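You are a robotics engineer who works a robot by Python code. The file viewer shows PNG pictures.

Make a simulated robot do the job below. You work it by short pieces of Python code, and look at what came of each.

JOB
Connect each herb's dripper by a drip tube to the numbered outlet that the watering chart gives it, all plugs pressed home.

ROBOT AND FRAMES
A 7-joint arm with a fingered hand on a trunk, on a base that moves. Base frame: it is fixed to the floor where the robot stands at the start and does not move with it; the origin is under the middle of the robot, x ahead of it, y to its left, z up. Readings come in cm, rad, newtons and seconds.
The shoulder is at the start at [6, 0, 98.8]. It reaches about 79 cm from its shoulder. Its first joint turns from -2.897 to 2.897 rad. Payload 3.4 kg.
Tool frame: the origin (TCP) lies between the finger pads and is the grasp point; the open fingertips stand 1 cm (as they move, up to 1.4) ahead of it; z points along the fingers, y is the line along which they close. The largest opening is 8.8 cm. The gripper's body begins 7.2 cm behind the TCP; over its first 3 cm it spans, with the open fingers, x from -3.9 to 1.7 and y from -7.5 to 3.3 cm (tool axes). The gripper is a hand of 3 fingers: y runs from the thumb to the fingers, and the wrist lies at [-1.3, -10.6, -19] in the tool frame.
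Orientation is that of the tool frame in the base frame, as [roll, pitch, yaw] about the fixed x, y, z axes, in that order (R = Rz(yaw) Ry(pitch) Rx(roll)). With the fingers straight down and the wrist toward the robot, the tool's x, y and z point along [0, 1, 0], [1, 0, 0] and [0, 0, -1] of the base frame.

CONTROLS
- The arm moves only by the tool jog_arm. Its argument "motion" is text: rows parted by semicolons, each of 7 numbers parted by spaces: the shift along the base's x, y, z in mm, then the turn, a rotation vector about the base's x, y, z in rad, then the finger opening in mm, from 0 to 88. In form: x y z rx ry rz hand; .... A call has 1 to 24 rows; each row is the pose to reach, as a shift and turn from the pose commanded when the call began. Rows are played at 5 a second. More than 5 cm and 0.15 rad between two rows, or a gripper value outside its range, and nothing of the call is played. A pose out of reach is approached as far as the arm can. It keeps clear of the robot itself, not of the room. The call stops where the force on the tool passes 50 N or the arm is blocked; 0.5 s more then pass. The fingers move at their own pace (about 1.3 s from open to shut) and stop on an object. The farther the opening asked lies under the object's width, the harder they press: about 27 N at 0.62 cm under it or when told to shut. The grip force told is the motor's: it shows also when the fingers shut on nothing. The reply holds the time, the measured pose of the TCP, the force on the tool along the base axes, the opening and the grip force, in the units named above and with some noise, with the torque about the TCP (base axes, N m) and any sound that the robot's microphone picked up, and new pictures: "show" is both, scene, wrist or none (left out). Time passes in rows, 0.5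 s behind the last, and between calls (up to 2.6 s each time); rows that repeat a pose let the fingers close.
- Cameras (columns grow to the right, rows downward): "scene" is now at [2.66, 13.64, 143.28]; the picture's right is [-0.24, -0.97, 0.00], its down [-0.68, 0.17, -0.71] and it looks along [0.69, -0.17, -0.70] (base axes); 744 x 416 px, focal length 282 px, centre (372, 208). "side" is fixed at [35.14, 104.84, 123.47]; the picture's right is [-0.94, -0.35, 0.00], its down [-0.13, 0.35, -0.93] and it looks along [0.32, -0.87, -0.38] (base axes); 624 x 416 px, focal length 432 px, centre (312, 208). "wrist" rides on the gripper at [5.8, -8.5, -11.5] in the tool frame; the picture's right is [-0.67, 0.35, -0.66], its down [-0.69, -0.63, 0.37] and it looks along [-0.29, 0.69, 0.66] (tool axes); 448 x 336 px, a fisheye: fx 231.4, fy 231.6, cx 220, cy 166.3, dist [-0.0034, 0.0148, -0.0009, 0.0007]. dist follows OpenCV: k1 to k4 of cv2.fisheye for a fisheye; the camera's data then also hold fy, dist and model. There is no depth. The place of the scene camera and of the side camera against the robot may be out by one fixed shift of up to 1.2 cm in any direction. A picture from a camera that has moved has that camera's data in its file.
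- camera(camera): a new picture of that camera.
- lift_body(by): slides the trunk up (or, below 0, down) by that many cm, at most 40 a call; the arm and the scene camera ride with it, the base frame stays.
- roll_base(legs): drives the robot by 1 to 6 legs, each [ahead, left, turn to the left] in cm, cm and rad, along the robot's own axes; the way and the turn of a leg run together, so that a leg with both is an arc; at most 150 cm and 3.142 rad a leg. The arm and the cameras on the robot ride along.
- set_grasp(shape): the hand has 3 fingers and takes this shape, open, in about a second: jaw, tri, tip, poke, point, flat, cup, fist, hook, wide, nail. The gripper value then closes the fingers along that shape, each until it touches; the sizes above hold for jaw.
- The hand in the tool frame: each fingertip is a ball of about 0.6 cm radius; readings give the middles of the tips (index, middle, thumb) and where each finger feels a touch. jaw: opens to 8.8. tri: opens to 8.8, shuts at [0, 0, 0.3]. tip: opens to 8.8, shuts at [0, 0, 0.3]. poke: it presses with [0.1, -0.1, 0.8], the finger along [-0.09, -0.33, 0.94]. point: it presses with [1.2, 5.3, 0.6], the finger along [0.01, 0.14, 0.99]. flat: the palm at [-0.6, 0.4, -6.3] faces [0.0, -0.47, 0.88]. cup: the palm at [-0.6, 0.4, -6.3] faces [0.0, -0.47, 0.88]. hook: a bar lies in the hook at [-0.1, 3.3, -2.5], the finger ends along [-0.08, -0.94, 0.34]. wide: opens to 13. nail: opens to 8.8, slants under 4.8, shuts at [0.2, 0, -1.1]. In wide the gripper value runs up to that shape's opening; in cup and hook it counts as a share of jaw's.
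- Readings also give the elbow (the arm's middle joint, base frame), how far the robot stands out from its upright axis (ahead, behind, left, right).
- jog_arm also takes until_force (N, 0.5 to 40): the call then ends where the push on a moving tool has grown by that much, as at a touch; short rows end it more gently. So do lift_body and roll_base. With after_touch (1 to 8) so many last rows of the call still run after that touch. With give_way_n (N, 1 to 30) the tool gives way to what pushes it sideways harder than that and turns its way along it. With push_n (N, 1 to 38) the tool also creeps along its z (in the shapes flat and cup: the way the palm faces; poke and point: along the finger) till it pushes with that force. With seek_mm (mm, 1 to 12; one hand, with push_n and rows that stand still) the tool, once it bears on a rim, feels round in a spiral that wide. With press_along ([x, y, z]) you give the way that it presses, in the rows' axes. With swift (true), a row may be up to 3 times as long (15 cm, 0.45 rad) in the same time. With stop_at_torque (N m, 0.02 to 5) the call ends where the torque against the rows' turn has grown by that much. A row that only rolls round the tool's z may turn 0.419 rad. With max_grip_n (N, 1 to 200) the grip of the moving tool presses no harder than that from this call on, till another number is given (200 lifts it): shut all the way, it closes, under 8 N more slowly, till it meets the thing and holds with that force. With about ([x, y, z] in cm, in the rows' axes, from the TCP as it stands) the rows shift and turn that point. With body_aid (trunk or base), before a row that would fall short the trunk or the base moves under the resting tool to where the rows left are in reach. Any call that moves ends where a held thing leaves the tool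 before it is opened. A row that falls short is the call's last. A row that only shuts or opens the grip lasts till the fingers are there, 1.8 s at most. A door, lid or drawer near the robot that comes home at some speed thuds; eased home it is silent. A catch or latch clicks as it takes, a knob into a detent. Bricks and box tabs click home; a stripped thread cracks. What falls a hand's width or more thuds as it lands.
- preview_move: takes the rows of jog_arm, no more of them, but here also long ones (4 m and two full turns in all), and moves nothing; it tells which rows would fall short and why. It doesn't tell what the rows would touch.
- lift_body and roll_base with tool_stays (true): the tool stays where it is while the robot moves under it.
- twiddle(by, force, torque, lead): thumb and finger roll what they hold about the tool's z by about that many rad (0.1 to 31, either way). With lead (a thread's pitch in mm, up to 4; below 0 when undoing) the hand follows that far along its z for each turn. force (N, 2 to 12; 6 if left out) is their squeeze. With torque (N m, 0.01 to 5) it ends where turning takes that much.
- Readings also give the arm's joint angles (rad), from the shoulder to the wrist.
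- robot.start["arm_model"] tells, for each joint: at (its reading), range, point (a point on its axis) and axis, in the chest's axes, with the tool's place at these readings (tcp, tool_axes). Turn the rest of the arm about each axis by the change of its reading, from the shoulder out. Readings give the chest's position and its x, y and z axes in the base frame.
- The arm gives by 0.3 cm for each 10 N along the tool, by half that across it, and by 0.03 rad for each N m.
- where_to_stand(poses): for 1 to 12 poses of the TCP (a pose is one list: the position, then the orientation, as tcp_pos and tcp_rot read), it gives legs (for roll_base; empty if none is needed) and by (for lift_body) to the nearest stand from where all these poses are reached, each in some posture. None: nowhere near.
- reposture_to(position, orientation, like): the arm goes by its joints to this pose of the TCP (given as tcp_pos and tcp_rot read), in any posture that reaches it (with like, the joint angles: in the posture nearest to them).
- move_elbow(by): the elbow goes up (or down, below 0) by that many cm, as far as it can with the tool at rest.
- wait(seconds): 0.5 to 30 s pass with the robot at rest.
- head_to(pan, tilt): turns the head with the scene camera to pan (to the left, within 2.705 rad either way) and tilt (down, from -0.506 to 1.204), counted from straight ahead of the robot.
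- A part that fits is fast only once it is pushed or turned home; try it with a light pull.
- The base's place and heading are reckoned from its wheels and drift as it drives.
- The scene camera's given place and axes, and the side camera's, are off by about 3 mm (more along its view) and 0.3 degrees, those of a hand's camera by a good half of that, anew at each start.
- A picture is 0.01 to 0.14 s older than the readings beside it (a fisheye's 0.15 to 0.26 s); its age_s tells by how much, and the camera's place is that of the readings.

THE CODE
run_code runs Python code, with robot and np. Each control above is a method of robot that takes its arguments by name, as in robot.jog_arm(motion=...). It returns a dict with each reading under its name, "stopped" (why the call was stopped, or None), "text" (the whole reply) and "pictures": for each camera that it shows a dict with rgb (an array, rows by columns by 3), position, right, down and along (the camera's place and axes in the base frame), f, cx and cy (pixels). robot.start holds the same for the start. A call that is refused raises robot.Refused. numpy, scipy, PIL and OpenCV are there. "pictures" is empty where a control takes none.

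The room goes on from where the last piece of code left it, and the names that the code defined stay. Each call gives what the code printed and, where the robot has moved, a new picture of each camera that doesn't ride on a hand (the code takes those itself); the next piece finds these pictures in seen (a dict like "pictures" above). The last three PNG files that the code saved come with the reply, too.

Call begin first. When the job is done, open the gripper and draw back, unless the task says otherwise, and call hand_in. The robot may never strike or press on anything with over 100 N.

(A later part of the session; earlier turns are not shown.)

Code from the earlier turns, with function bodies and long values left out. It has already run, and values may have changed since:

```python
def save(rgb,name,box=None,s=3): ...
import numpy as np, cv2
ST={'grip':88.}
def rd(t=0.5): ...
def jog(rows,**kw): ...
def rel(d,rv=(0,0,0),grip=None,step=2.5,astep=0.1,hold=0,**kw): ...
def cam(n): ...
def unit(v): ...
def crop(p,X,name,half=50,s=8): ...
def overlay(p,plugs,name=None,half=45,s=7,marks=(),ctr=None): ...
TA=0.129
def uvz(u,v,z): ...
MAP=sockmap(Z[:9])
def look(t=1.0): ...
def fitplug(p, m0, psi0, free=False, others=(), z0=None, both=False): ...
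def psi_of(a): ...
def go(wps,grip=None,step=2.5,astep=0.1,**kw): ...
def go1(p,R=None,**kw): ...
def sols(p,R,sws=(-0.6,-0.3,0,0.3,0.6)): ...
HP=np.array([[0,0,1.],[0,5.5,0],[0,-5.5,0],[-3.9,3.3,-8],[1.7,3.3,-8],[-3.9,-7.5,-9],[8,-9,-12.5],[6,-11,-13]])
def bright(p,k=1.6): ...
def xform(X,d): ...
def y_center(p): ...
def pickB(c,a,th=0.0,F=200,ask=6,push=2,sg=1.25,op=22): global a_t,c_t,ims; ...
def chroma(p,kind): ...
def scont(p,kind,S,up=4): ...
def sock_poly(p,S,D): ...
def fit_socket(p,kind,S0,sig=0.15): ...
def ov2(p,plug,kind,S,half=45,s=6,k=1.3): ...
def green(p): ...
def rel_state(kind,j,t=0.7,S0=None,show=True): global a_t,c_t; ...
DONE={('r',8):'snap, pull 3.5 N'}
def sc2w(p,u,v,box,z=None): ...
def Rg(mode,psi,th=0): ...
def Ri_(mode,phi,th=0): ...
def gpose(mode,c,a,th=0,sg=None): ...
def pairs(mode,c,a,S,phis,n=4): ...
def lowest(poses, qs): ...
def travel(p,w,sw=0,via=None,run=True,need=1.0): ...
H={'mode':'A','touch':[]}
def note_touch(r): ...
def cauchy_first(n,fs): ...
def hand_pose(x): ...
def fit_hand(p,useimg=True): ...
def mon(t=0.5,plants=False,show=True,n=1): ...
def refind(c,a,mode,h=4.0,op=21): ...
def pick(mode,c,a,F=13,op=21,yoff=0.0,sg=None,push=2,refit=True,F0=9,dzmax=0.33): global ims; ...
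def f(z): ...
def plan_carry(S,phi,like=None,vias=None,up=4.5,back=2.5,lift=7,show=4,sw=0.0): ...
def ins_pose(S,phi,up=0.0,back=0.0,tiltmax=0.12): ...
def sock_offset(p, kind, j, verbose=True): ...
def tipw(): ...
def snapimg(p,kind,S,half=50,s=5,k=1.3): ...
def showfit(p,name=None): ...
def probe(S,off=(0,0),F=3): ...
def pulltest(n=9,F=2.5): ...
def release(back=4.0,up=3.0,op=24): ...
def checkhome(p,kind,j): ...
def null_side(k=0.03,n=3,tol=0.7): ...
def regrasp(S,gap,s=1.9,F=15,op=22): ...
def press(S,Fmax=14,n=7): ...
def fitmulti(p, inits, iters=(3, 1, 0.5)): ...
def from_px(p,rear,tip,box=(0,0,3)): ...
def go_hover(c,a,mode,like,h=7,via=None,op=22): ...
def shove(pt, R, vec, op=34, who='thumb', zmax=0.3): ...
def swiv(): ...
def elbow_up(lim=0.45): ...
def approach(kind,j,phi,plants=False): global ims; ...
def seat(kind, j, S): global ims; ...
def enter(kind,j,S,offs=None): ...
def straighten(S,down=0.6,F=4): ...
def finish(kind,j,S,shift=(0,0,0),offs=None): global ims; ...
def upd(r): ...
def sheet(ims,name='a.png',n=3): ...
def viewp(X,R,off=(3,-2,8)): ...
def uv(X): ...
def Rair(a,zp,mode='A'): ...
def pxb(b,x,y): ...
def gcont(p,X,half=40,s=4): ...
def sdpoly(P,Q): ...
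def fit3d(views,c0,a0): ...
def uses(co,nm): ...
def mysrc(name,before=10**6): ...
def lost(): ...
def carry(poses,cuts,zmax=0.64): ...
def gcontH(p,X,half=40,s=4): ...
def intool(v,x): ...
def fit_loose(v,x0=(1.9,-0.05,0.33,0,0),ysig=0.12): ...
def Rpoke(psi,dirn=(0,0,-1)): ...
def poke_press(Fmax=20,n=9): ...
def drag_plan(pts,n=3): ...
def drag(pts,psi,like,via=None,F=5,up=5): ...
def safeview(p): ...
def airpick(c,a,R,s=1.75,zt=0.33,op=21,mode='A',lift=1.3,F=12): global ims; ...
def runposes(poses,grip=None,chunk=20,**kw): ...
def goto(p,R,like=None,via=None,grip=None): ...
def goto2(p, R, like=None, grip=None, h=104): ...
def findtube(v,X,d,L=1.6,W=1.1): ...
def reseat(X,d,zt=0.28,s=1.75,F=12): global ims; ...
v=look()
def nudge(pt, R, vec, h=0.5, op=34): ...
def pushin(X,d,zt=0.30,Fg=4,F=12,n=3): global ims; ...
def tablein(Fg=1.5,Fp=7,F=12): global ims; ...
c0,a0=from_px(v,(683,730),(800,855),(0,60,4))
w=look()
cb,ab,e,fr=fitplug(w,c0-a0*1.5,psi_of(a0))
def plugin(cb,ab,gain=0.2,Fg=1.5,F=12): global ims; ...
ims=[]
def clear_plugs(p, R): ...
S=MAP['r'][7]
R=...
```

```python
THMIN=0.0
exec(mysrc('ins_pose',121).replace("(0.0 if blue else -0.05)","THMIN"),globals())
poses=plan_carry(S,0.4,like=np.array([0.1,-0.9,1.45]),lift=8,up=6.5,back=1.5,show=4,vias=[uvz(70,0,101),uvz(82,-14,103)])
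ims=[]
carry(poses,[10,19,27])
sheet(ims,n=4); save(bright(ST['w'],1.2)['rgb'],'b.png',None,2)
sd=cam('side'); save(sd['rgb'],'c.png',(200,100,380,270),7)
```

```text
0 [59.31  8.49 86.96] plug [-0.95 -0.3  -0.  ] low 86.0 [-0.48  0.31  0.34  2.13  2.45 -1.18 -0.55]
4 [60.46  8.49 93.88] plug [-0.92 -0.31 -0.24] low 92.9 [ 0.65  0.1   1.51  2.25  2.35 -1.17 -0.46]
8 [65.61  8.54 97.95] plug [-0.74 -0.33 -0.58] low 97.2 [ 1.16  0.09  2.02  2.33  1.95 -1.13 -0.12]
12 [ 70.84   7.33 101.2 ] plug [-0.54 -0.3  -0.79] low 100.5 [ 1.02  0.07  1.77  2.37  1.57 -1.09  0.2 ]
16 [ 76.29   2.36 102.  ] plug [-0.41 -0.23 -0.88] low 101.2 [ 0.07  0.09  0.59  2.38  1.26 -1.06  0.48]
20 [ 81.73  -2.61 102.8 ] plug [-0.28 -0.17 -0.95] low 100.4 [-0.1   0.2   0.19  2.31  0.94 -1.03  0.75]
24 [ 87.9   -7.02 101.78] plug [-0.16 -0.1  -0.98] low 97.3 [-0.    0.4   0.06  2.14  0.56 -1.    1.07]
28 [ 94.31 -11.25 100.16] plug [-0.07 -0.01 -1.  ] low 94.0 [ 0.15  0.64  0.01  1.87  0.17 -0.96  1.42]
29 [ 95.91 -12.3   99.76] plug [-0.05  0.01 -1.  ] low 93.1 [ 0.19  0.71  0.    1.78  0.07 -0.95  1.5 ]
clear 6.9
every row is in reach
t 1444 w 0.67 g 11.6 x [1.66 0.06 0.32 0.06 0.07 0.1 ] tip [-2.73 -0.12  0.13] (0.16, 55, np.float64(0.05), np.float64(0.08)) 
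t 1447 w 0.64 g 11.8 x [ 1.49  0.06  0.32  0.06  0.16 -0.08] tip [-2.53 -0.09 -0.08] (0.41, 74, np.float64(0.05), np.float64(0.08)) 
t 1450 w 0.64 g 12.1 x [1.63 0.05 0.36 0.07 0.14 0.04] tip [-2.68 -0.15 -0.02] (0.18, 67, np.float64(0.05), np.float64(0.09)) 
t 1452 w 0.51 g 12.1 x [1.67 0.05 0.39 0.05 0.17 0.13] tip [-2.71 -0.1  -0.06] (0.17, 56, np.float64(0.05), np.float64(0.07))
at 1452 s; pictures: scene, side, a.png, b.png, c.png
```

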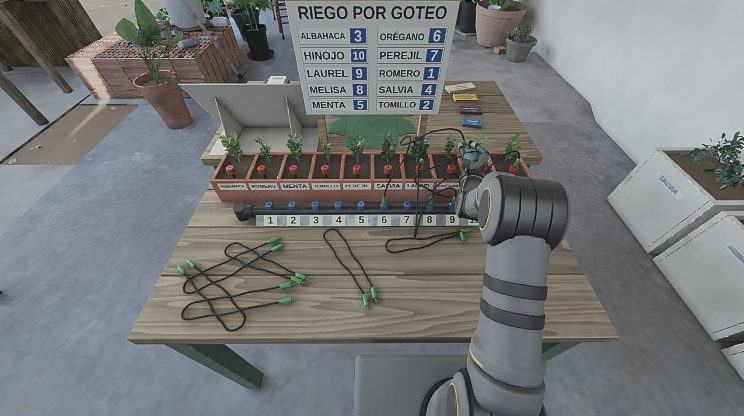

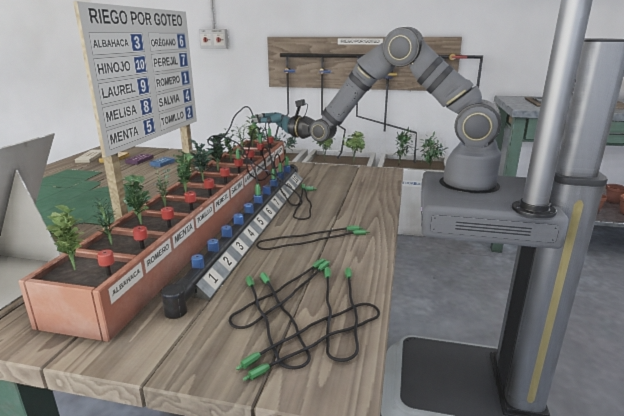

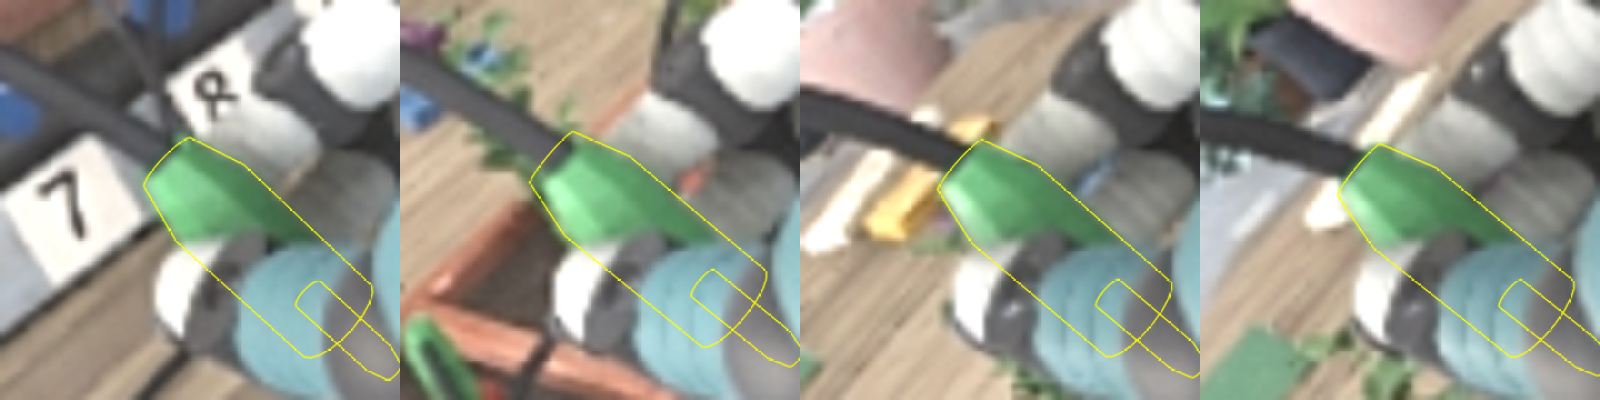

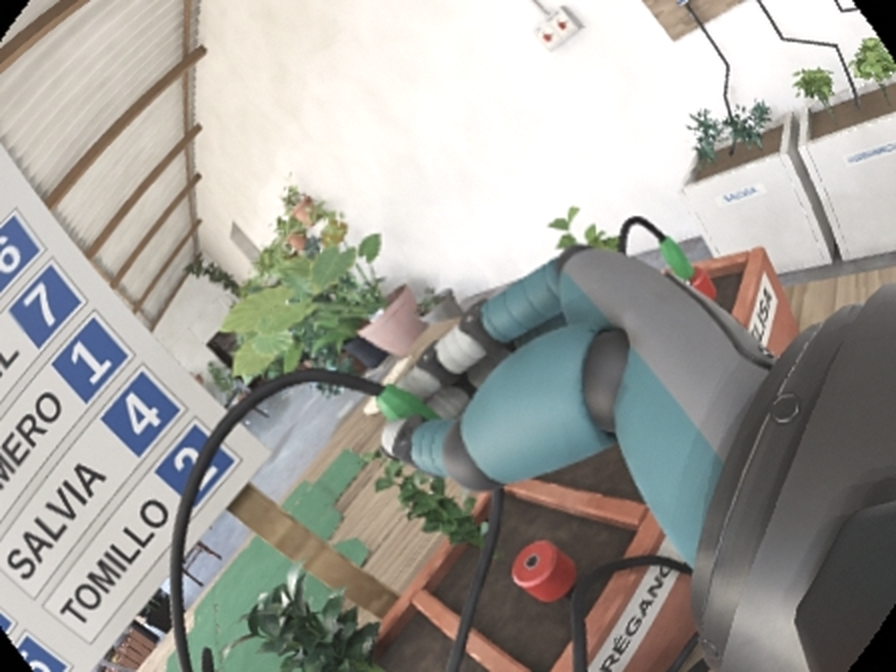

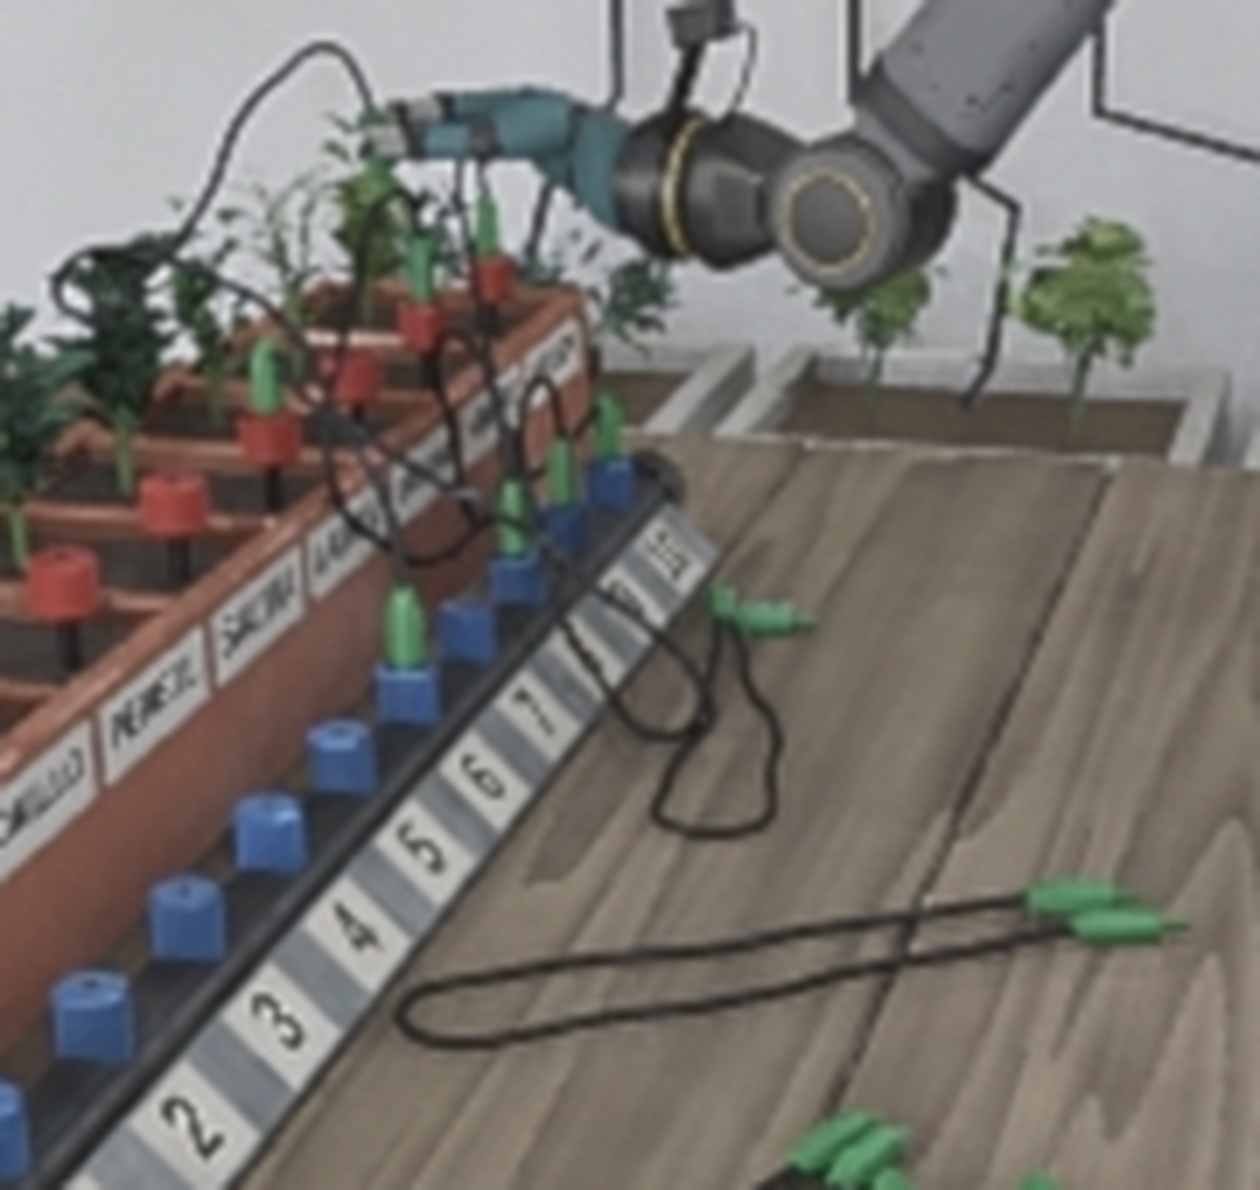

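```python
THMIN=-0.05
ims=[]
S=approach('r',7,0.4,plants=True); lost()
sheet(ims,n=4); crop(cam('side'),S,'c.png',20,20)
```

```text
t 1454 w 0.51 g 11.3 x [1.69 0.05 0.36 0.05 0.16 0.17] tip [-2.73 -0.1  -0.06] (0.15, 58, np.float64(0.04), np.float64(0.07)) 
   offset [-0.02  0.15  0.04] holes ['r7'] outlines ['b9', 'r7'] 0.62
t 1457 w 0.49 g 12.0 x [1.67 0.02 0.42 0.04 0.21 0.01] tip [-2.69 -0.08 -0.16] (0.37, 69, np.float64(0.02), np.float64(0.05)) 
   offset [ 0.03  0.09 -0.02] holes [] outlines ['b8', 'r7', 'r8'] 1.03
tip-S [-0.29 -0.1   0.76] plug axis [-0.14 -0.08 -0.99] F [-0.31, 0.07, -0.05]
at 1457 s; pictures: scene, side, a.png, c.png
```

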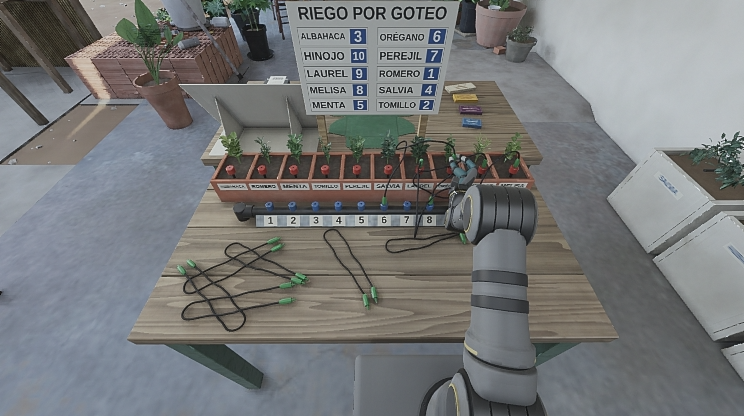

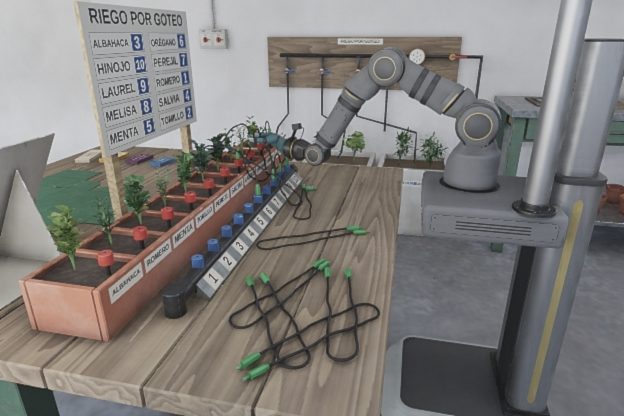

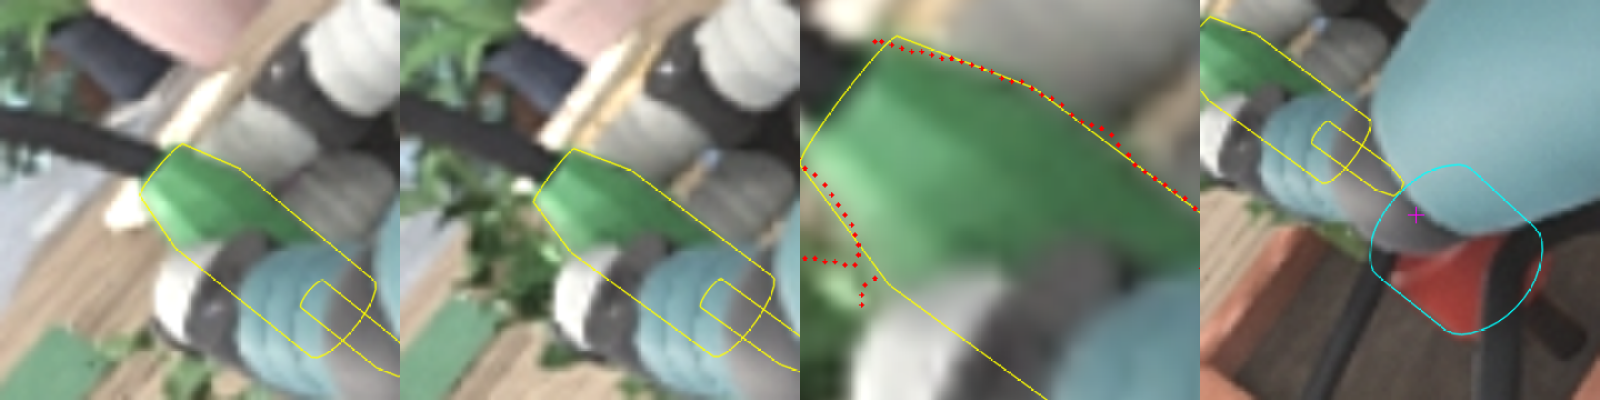

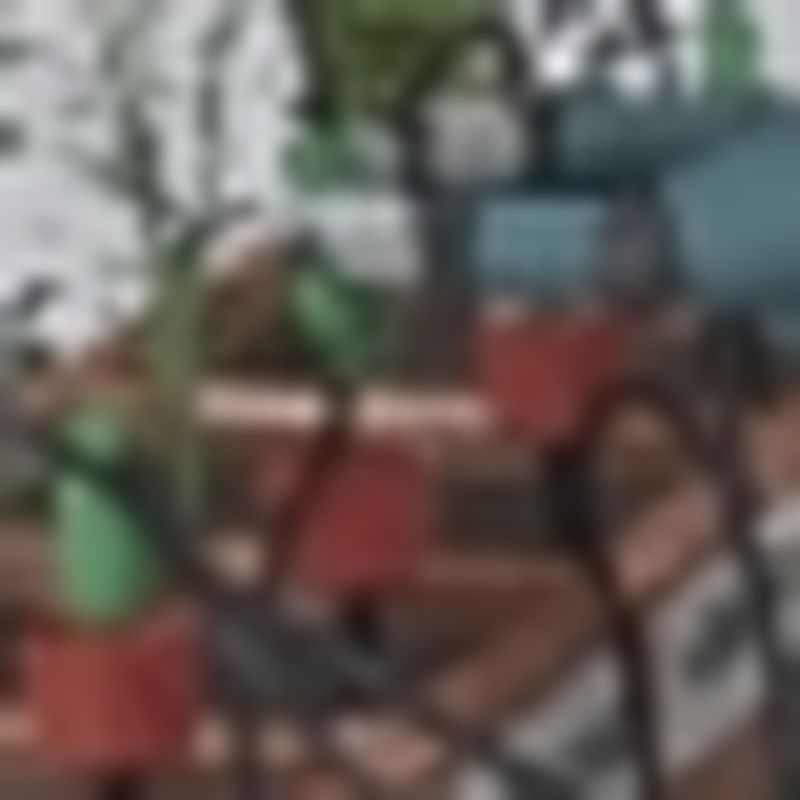

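```python
ims=[]
dep,p=probe(S,F=2.5); lost()
p=mon(0.5,plants=True)
ims.append(snapimg(p,'r',S,half=45,s=4)); print(tipw()-S)
sheet(ims,n=4); crop(cam('side'),S,'c.png',20,20)
```

```text
probe off [0 0] -> tip-S [ 0.03  0.06 -0.37] F [-0.48, 0.31, 0.42] w 0.47 stopped  
t 1465 w 0.47 g 12.3 x [ 1.59 -0.01  0.49  0.01  0.3  -0.21] tip [-2.55 -0.04 -0.27] (0.54, 75, np.float64(0.0), np.float64(0.01)) 
[-0.05 -0.05 -0.24]
at 1465 s; pictures: scene, side, a.png, c.png
```

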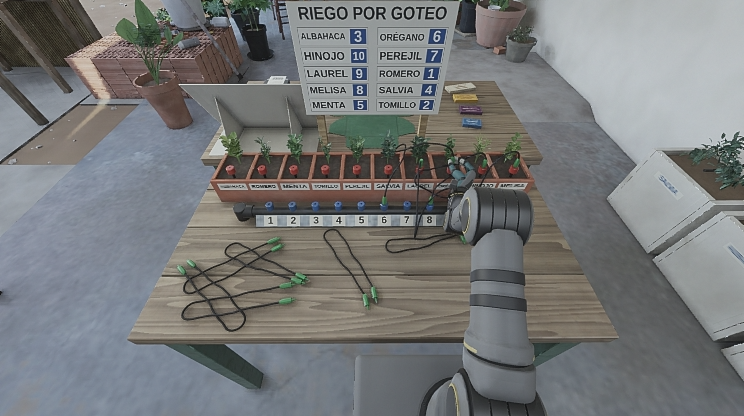

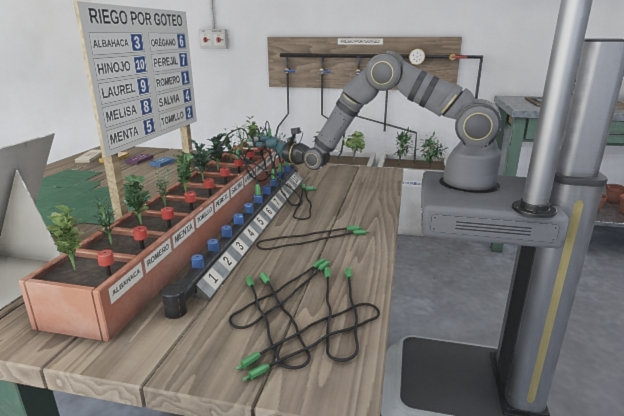

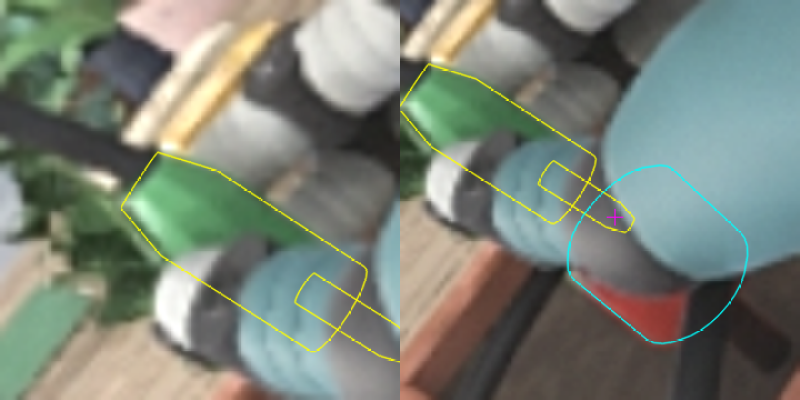

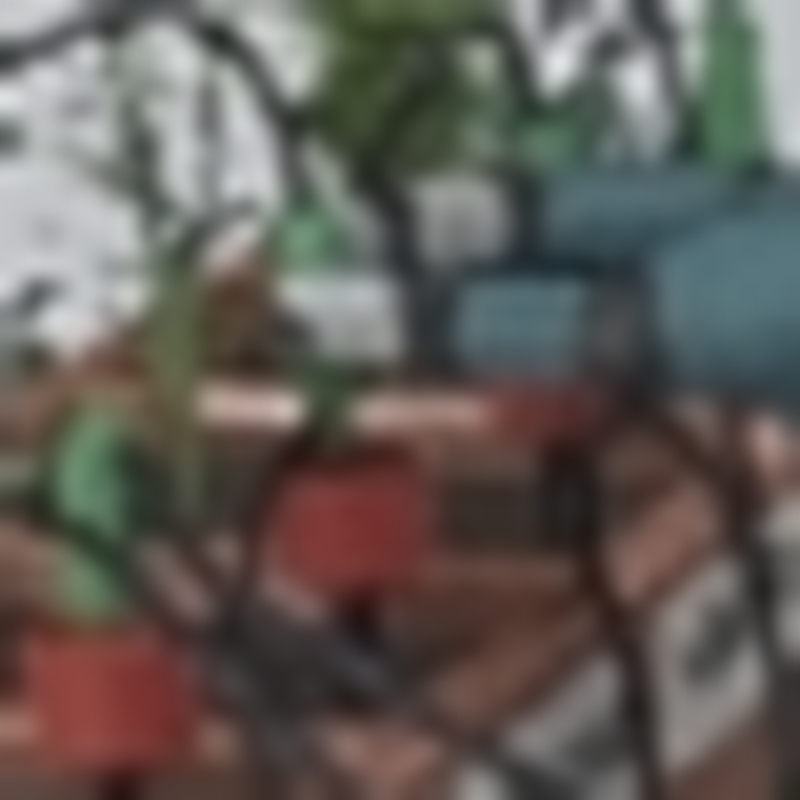

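```python
ims=[]
straighten(S,down=0.36,F=3); lost()
if abs(H['x'][4])>0.14: straighten(S,down=0.36,F=3); lost()
p=ST['w']; ims.append(snapimg(p,'r',S,half=45,s=4)); print(tipw()-S,ST['r'].get('touch'))
sheet(ims,n=4); crop(cam('side'),S,'c.png',20,20)
```

```text
straighten by [-0.37 -0.25]
t 1467 w 0.46 g 12.0 x [ 0.77 -0.03  0.83 -0.05  0.63 -0.26] tip [-1.56  0.05 -0.15] (2.97, 71, np.float64(-0.01), np.float64(-0.01)) 
  tip-S [-0.22 -0.12  0.75] axis [-0.38 -0.31 -0.87] [1.4, 1.34, 2.01]
  straighten by [-0.33 -0.3 ]
t 1469 w 0.47 g 12.1 x [ 0.19 -0.08  0.98 -0.04  0.68 -0.08] tip [-1.05 -0.03  0.26] (2.23, 118, np.float64(-0.03), np.float64(-0.03)) 
  tip-S [-0.19 -0.12  1.08] axis [-0.42 -0.31 -0.85] [1.45, 1.47, 2.5]
[-0.19 -0.12  1.08] [[0.55, 0.54, 0.25], [-0.91, 0.61, 0.3], [0.09, -0.73, 0.33]]
at 1470 s; pictures: scene, side, a.png, c.png
```

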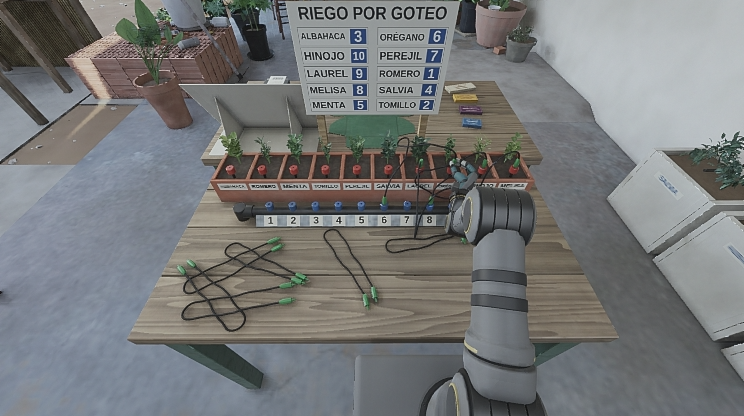

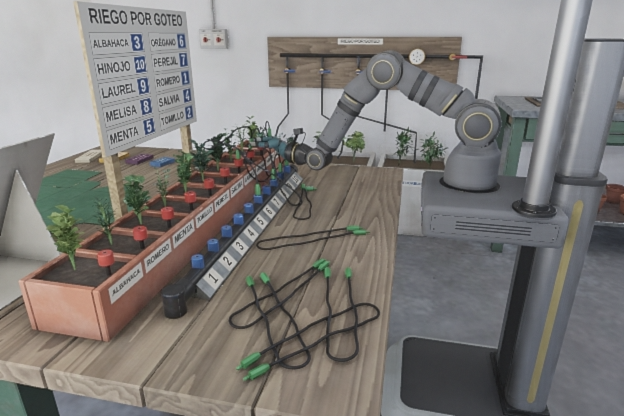

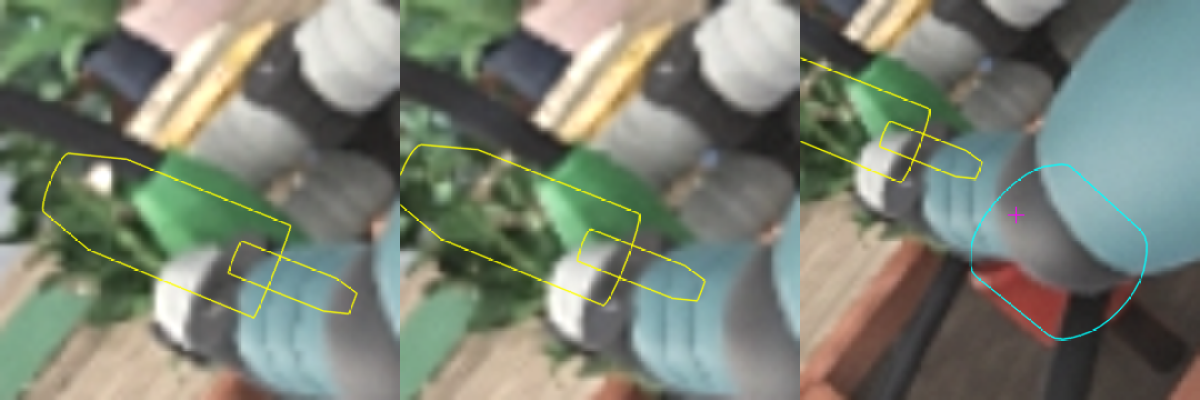

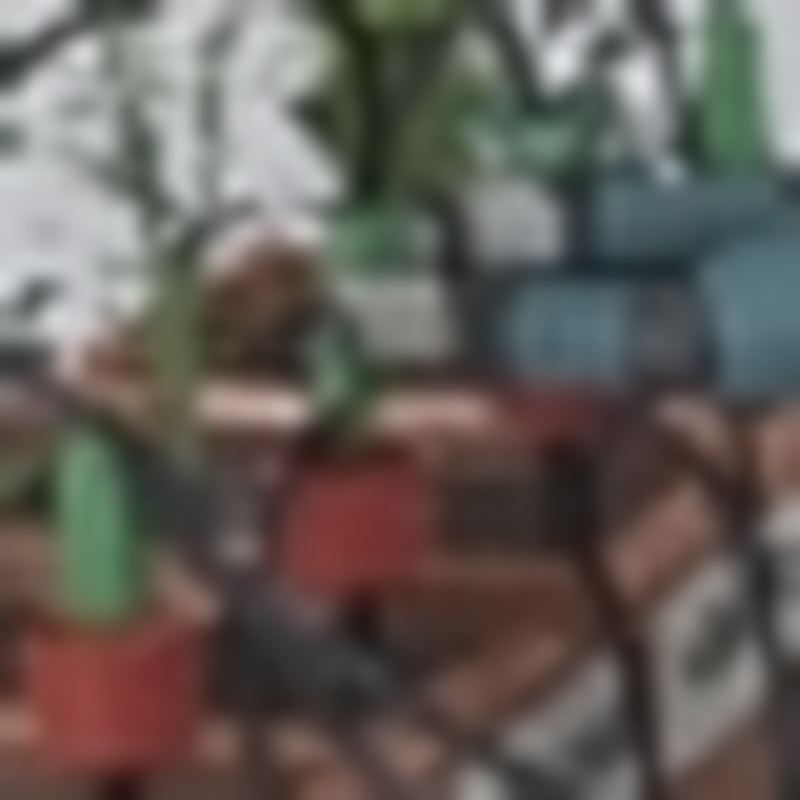

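```python
print(mysrc('fit_hand',121)); print(mysrc('green',121)); print(mysrc('gcont',121))
H['x']=np.array([1.66,0.0,0.36,0.03,-0.05]); ims=[]
p=mon(0.5,plants=True); ims.append(showfit(p)); print(tipw()-S, ST['p']+ST['R']@np.array([0,H['x'][1],H['x'][2]])-S)
sheet(ims)
```

```text
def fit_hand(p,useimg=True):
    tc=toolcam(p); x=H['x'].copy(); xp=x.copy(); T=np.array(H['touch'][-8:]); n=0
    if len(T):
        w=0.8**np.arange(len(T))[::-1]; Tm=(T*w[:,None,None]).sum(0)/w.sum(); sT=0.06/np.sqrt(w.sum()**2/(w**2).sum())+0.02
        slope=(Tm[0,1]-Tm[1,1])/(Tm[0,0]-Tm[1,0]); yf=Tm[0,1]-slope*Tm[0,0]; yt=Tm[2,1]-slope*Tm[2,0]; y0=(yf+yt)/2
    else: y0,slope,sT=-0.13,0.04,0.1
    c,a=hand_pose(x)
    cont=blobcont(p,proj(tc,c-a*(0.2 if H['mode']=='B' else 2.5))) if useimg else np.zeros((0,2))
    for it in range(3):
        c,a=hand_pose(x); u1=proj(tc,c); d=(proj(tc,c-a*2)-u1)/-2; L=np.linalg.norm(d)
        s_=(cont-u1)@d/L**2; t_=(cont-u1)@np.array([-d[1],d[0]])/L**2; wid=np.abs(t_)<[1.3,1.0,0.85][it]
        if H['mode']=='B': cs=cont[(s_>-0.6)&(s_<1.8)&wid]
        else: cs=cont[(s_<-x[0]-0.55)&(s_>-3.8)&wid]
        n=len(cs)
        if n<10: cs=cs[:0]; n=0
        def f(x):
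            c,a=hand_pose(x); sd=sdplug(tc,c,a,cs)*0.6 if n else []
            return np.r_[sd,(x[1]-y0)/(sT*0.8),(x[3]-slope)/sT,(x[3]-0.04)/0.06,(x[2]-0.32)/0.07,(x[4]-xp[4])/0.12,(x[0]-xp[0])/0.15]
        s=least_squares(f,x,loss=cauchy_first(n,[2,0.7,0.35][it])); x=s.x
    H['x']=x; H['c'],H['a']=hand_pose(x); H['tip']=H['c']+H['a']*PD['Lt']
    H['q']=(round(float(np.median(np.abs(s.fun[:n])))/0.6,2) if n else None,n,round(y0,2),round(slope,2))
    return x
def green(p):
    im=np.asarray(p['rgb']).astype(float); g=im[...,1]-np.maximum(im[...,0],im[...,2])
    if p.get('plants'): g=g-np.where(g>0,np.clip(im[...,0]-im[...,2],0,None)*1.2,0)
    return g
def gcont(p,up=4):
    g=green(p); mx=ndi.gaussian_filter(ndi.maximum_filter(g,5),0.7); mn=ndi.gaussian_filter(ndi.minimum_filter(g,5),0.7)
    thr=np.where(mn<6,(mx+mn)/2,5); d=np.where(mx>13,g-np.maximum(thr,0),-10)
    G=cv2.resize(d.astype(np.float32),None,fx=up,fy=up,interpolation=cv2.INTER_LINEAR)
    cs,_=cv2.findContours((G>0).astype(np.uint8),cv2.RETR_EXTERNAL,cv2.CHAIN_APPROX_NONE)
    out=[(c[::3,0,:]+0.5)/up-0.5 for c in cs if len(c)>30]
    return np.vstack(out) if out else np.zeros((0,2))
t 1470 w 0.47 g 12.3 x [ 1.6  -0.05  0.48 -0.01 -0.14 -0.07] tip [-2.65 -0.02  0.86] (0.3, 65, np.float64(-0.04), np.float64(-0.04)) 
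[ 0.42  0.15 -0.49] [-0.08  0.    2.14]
at 1470 s; pictures: scene, side, a.png
```

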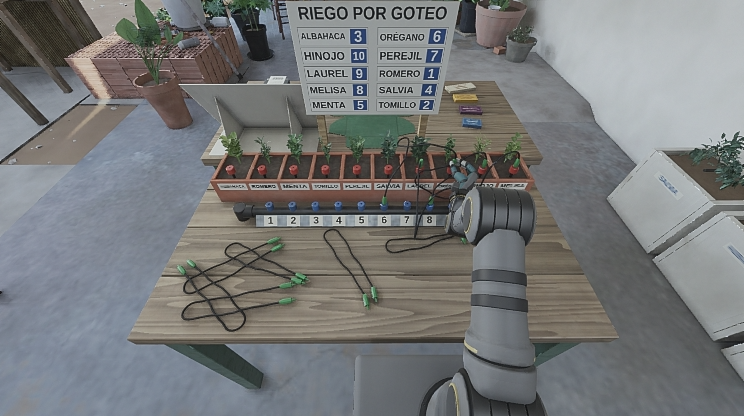

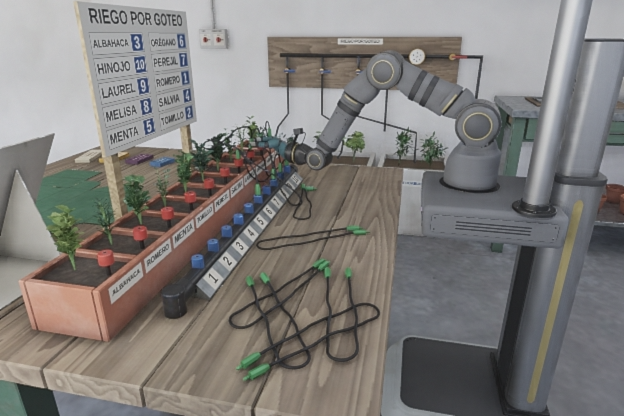

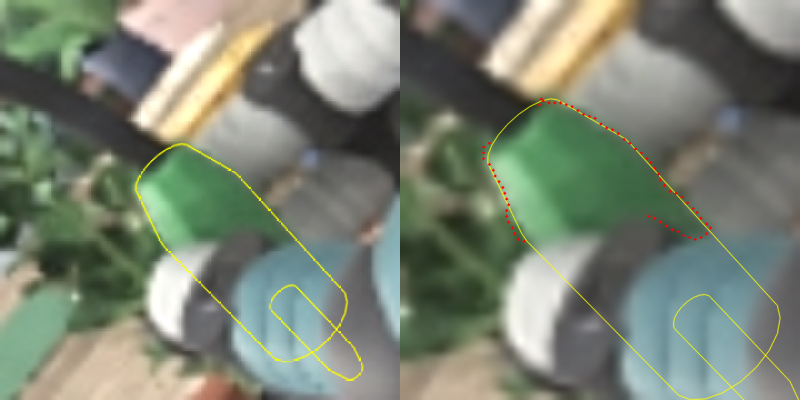

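```python
_mon=mon; PL=[True]
def mon(t=0.5,plants=False,show=True,n=1): return _mon(t,plants or PL[0],show,n)
e=unit(ST['R'][:,2]*[1,1,0])*0.26
r=jog([[e[0]*10*(i+1)/4,e[1]*10*(i+1)/4,-0.4*(i+1),0,0,0,0] for i in range(4)],until_force=4); ims=[]; p=mon(0.7); lost()
print(tipw()-S,ST['R']@H['a'],ST['r']['mean force'])
sheet(ims); crop(cam('side'),S,'c.png',20,20)
```

```text
t 1472 w 0.47 g 11.7 x [ 1.49 -0.06  0.45 -0.02 -0.04  0.04] tip [-2.57 -0.01  0.55] (0.46, 75, np.float64(-0.05), np.float64(-0.04)) 
[ 0.22 -0.06 -0.36] [ 0.11  0.   -0.99] [0.3, 0.81, 3.5]
at 1472 s; pictures: scene, side, a.png, c.png
```

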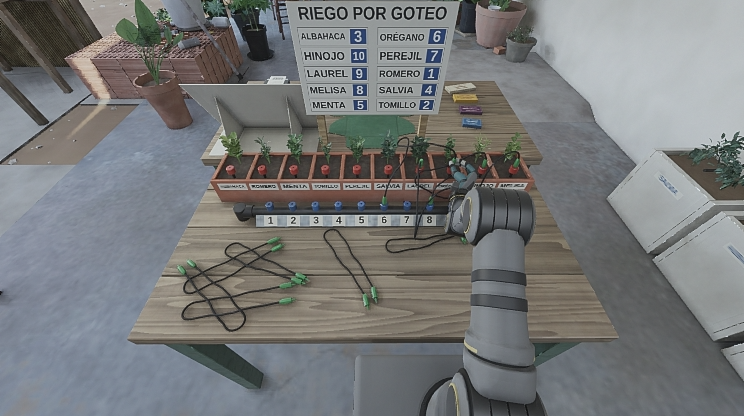

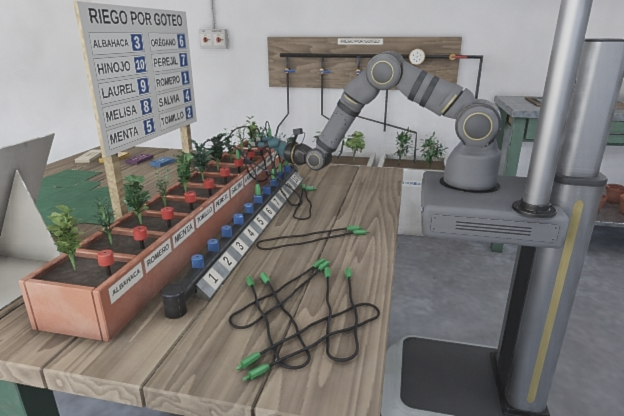

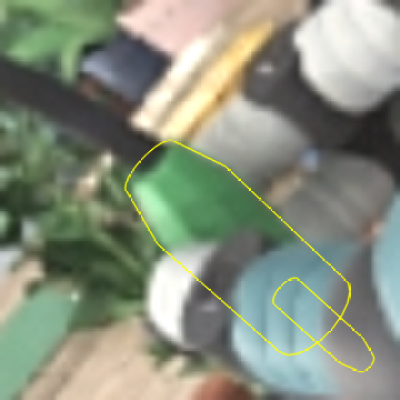

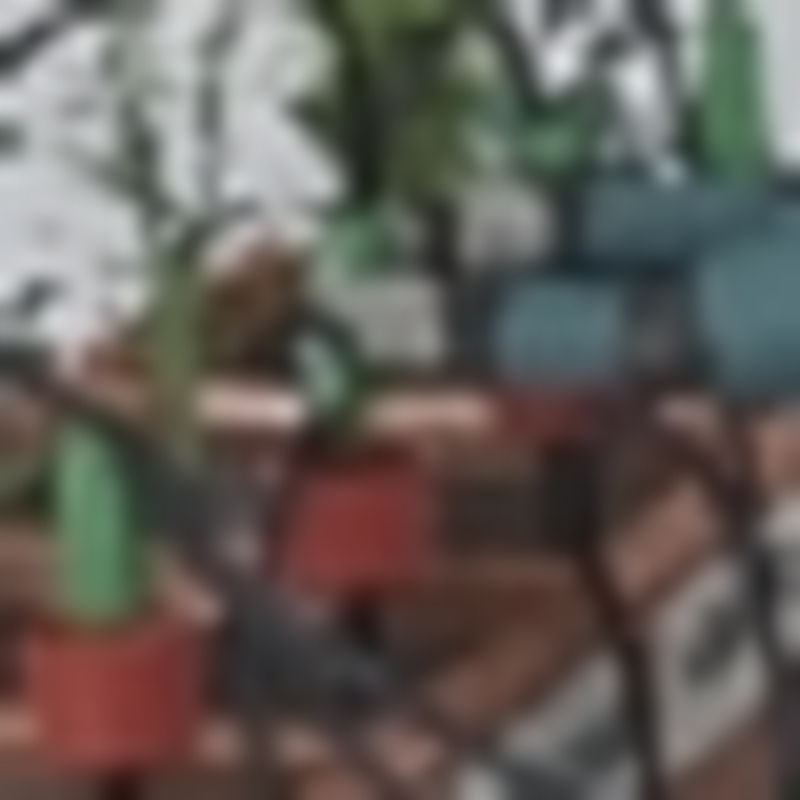

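```python
for n in ['seat','finish','press','regrasp','pulltest','release','checkhome','straighten','probe','approach']:
    try:
        print(mysrc(n))
    except Exception as e:
        print(n,e)
print(H, ST, S, DONE)
```

```text
-0.59,  0.3 ]]), array([[ 0.41,  0.71,  0.29],
       [-0.8 ,  0.6 ,  0.32],
       [ 0.09, -0.62,  0.33]]), array([[ 0.47,  0.7 ,  0.34],
       [-0.85,  0.67,  0.35],
       [-0.05, -0.58,  0.26]]), array([[ 0.45,  0.71,  0.35],
       [-0.76,  0.57,  0.32],
       [ 0.02, -0.62,  0.29]]), array([[ 0.47,  0.71,  0.47],
       [-0.84,  0.68,  0.2 ],
       [ 0.05, -0.61,  0.32]]), array([[ 0.62,  0.6 ,  0.36],
       [-0.91,  0.55,  0.24],
       [ 0.06, -0.6 ,  0.27]]), array([[ 0.68,  0.62,  0.37],
       [-0.92,  0.57,  0.27],
       [ 0.  , -0.58,  0.29]]), array([[ 0.58,  0.45,  0.25],
       [-0.88,  0.62,  0.32],
       [-0.01, -0.62,  0.23]]), array([[ 0.57,  0.54,  0.34],
       [-0.93,  0.63,  0.35],
       [-0.01, -0.66,  0.3 ]]), array([[ 0.55,  0.54,  0.25],
       [-0.91,  0.61,  0.3 ],
       [ 0.09, -0.73,  0.33]]), array([[ 0.62,  0.48,  0.3 ],
       [-0.85,  0.62,  0.3 ],
       [ 0.19, -0.67,  0.26]]), array([[ 0.59,  0.48,  0.33],
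       [-0.84,  0.48,  0.29],
       [ 0.08, -0.67,  0.29]])], 'x': array([ 1.49, -0.06,  0.45, -0.02, -0.04,  0.04]), 'c': array([-1.49, -0.03,  0.51]), 'a': array([-1.  ,  0.02,  0.04]), 'tip': array([-2.57, -0.01,  0.55]), 'q': (0.46, 75, np.float64(-0.05), np.float64(-0.04)), 'cs': array([[193.38, 191.62],
       [192.62, 191.88],
       [191.88, 192.38],
       [184.88, 197.12],
       [184.12, 196.62],
       [183.38, 196.62],
       [182.88, 197.38],
       [182.88, 198.12],
       [182.88, 198.88],
       [182.88, 199.62],
       [182.88, 200.38],
       [183.12, 201.12],
       [183.12, 200.38],
       [183.12, 199.62],
       [183.62, 198.88],
       [183.88, 198.12],
       [184.62, 198.38],
       [185.12, 198.88],
       [185.62, 199.62],
       [186.12, 200.38],
       [186.62, 201.12],
       [187.38, 201.88],
       [187.88, 202.62],
       [188.38, 203.38],
       [188.88, 204.12],
       [189.12, 204.88],
       [189.38, 205.62],
       [189.38, 206.38],
       [189.12, 207.12],
       [189.62, 207.88],
       [190.12, 208.62],
       [190.88, 209.38],
       [191.38, 210.12],
       [211.38, 208.38],
       [212.12, 208.62],
       [212.88, 209.12],
       [213.62, 209.38],
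       [214.38, 209.38],
       [215.12, 209.38],
       [215.88, 209.12],
       [216.62, 208.62],
       [216.88, 207.88],
       [216.12, 207.62],
       [215.38, 206.88],
       [214.62, 206.38],
       [213.88, 205.62],
       [213.38, 204.88],
       [212.62, 204.12],
       [211.88, 203.88],
       [211.12, 203.38],
       [210.38, 202.88],
       [209.62, 202.12],
       [209.12, 201.38],
       [208.88, 200.62],
       [208.38, 199.88],
       [207.88, 199.38],
       [207.12, 198.62],
       [206.38, 198.12],
       [205.62, 197.62],
       [204.88, 196.88],
       [204.12, 196.38],
       [203.38, 195.88],
       [202.62, 195.38],
       [201.88, 194.88],
       [201.12, 194.88],
       [200.38, 194.38],
       [199.62, 193.88],
       [198.88, 193.38],
       [198.12, 192.88],
       [197.38, 192.38],
       [196.62, 192.38],
       [195.88, 191.88],
       [195.12, 191.88],
       [194.38, 191.88],
       [193.62, 191.62]]), 'snap': False, 'S': array([ 97.39, -11.32,  90.5 ]), 'gap': -0.24} {'grip': 0, 'r': {'stopped': None, 'text': 'time_s: 1472.2\ntcp_pos: [96.96, -11.52, 92.68]\ntcp_rot: [0.552, -1.506, 3.11]\nwrist_force: [0.5, 1.3, 3.7]\nmean force: [0.3, 0.81, 3.5]\nmoment: [0.02, -0.04, -0.01]\nwidth: 0.47\ngrip_force: 11.7\nshape: jaw\nfingertips: [[0.55, 0.8, 0.4], [-0.78, 0.88, 0.38], [0.09, -1.09, 0.34]]\ntouch: [[0.59, 0.48, 0.33], [-0.84, 0.48, 0.29], [0.08, -0.67, 0.29]]\njoint angles: [0.131, 0.981, -0.047, 1.632, 0.105, -1.105, 1.562]\nelbow: [57.16, -10.02, 115.06]\ntrunk travel left (down, up): [-50.8, 8.2]\nrobot x, y, heading: [27.12, -10.59, 0.12]\nstands out: [70.5, 27.8, 27.8, 27.7]\nchest position: [27.34, -10.6, 103.4]\nchest axes: [[0.9926, 0.1215, 0.0003], [-0.1215, 0.9926, -0.0006], [-0.0003, 0.0005, 1.0]]\nhead pan, tilt: [0.0, 0.852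]', 'time_s': 1472.2, 'tcp_pos': [96.96, -11.52, 92.68], 'tcp_rot': [0.552, -1.506, 3.11], 'wrist_force': [0.5, 1.3, 3.7], 'mean force': [0.3, 0.81, 3.5], 'moment': [0.02, -0.04, -0.01], 'width': 0.47, 'grip_force': 11.7, 'shape': 'jaw', 'fingertips': [[0.55, 0.8, 0.4], [-0.78, 0.88, 0.38], [0.09, -1.09, 0.34]], 'touch': [[0.59, 0.48, 0.33], [-0.84, 0.48, 0.29], [0.08, -0.67, 0.29]], 'joint angles': [0.131, 0.981, -0.047, 1.632, 0.105, -1.105, 1.562], 'elbow': [57.16, -10.02, 115.06], 'trunk travel left (down, up)': [-50.8, 8.2], 'robot x, y, heading': [27.12, -10.59, 0.12], 'stands out': [70.5, 27.8, 27.8, 27.7], 'chest position': [27.34, -10.6, 103.4], 'chest axes': [[0.9926, 0.1215, 0.0003], [-0.1215, 0.9926, -0.0006], [-0.0003, 0.0005, 1.0]], 'head pan, tilt': [0.0, 0.852], 'pictures': {}}, 'p': array([ 96.98, -11.66,  92.67]), 'R': array([[-0.07,  0.5 ,  0.87],
       [ 0.  , -0.87,  0.5 ],
       [ 1.  ,  0.04,  0.06]]), 'q': array([ 0.13,  0.98, -0.05,  1.63,  0.1 , -1.1 ,  1.56]), 'f': array([0.5, 1.3, 3.7]), 'cp': array([ 27.34, -10.6 , 103.4 ]), 'cR': array([[ 0.99, -0.12, -0.  ],
       [ 0.12,  0.99,  0.  ],
       [ 0.  , -0.  ,  1.  ]]), 'pm': array([ 96.96, -11.52,  92.68]), 'w': {'position': array([82.23, -9.88, 97.46]), 'right': array([-0.35, -0.63, -0.69]), 'down': array([ 0.05,  0.72, -0.69]), 'along': array([ 0.93, -0.28, -0.22]), 'f': 231.4, 'cx': 220.0, 'cy': 166.3, 'fy': 231.6, 'dist': array([-0.  ,  0.01, -0.  ,  0.  ]), 'model': 'fisheye', 'age_s': 0.237, 'rgb': array([[[0, 0, 0],
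        [0, 0, 0],
        [1, 0, 0],
        ...,
        [1, 0, 0],
        [0, 0, 0],
        [1, 1, 1]],

       [[0, 0, 0],
        [0, 0, 0],
        [1, 1, 1],
        ...,
        [0, 0, 0],
        [1, 1, 1],
        [1, 2, 2]],

       [[0, 0, 0],
        [0, 1, 1],
        [0, 0, 0],
        ...,
        [0, 0, 0],
        [0, 1, 0],
        [1, 2, 1]],

       ...,

       [[0, 1, 2],
        [1, 1, 2],
        [0, 0, 0],
        ...,
        [0, 0, 1],
        [0, 0, 0],
        [0, 0, 0]],

       [[1, 0, 1],
        [1, 0, 1],
        [0, 0, 0],
        ...,
        [1, 0, 0],
        [1, 0, 0],
        [0, 0, 0]],

       [[2, 0, 0],
        [2, 1, 1],
        [1, 2, 0],
        ...,
        [0, 0, 1],
        [0, 0, 0],
        [1, 1, 1]]], shape=(336, 448, 3), dtype=uint8), 'tp': array([ 96.98, -11.66,  92.67]), 'tR': array([[-0.07,  0.5 ,  0.87],
       [ 0.  , -0.87,  0.5 ],
       [ 1.  ,  0.04,  0.06]]), 'tips': array([[ 0.55,  0.8 ,  0.4 ],
       [-0.78,  0.88,  0.38],
       [ 0.09, -1.09,  0.34]]), 't': 1472.2, 'raw': {'position': array([82.42, -9.99, 97.52]), 'right': array([-0.35, -0.63, -0.69]), 'down': array([ 0.05,  0.73, -0.69]), 'along': array([ 0.94, -0.28, -0.22]), 'f': 231.4, 'cx': 220.0, 'cy': 166.3, 'fy': 231.6, 'dist': array([-0.  ,  0.01, -0.  ,  0.  ]), 'model': 'fisheye', 'age_s': 0.237, 'rgb': array([[[0, 0, 0],
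        [0, 0, 0],
        [1, 0, 0],
        ...,
        [1, 0, 0],
        [0, 0, 0],
        [1, 1, 1]],

       [[0, 0, 0],
        [0, 0, 0],
        [1, 1, 1],
        ...,
        [0, 0, 0],
        [1, 1, 1],
        [1, 2, 2]],

       [[0, 0, 0],
        [0, 1, 1],
        [0, 0, 0],
        ...,
        [0, 0, 0],
        [0, 1, 0],
        [1, 2, 1]],

       ...,

       [[0, 1, 2],
        [1, 1, 2],
        [0, 0, 0],
        ...,
        [0, 0, 1],
        [0, 0, 0],
        [0, 0, 0]],

       [[1, 0, 1],
        [1, 0, 1],
        [0, 0, 0],
        ...,
        [1, 0, 0],
        [1, 0, 0],
        [0, 0, 0]],

       [[2, 0, 0],
        [2, 1, 1],
        [1, 2, 0],
        ...,
        [0, 0, 1],
        [0, 0, 0],
        [1, 1, 1]]], shape=(336, 448, 3), dtype=uint8)}, 'plants': True}} [ 97.39 -11.32  90.5 ] {('r', 8): 'snap, pull 3.5 N', ('b', 9): 'snap, pull -2.5', ('b', 7): 'snap, pull -2.6, gap -0.04', ('r', 9): 'no snap logged; flush, pull 6.9 N', ('b', 8): 'snap, pull -3.7, gap -0.07', ('r', 6): 'snap (poke), gap -0.05', ('b', 5): 'snap, pull -5.5, gap -0.24'}
at 1472 s; pictures: none, as the robot has not moved
```

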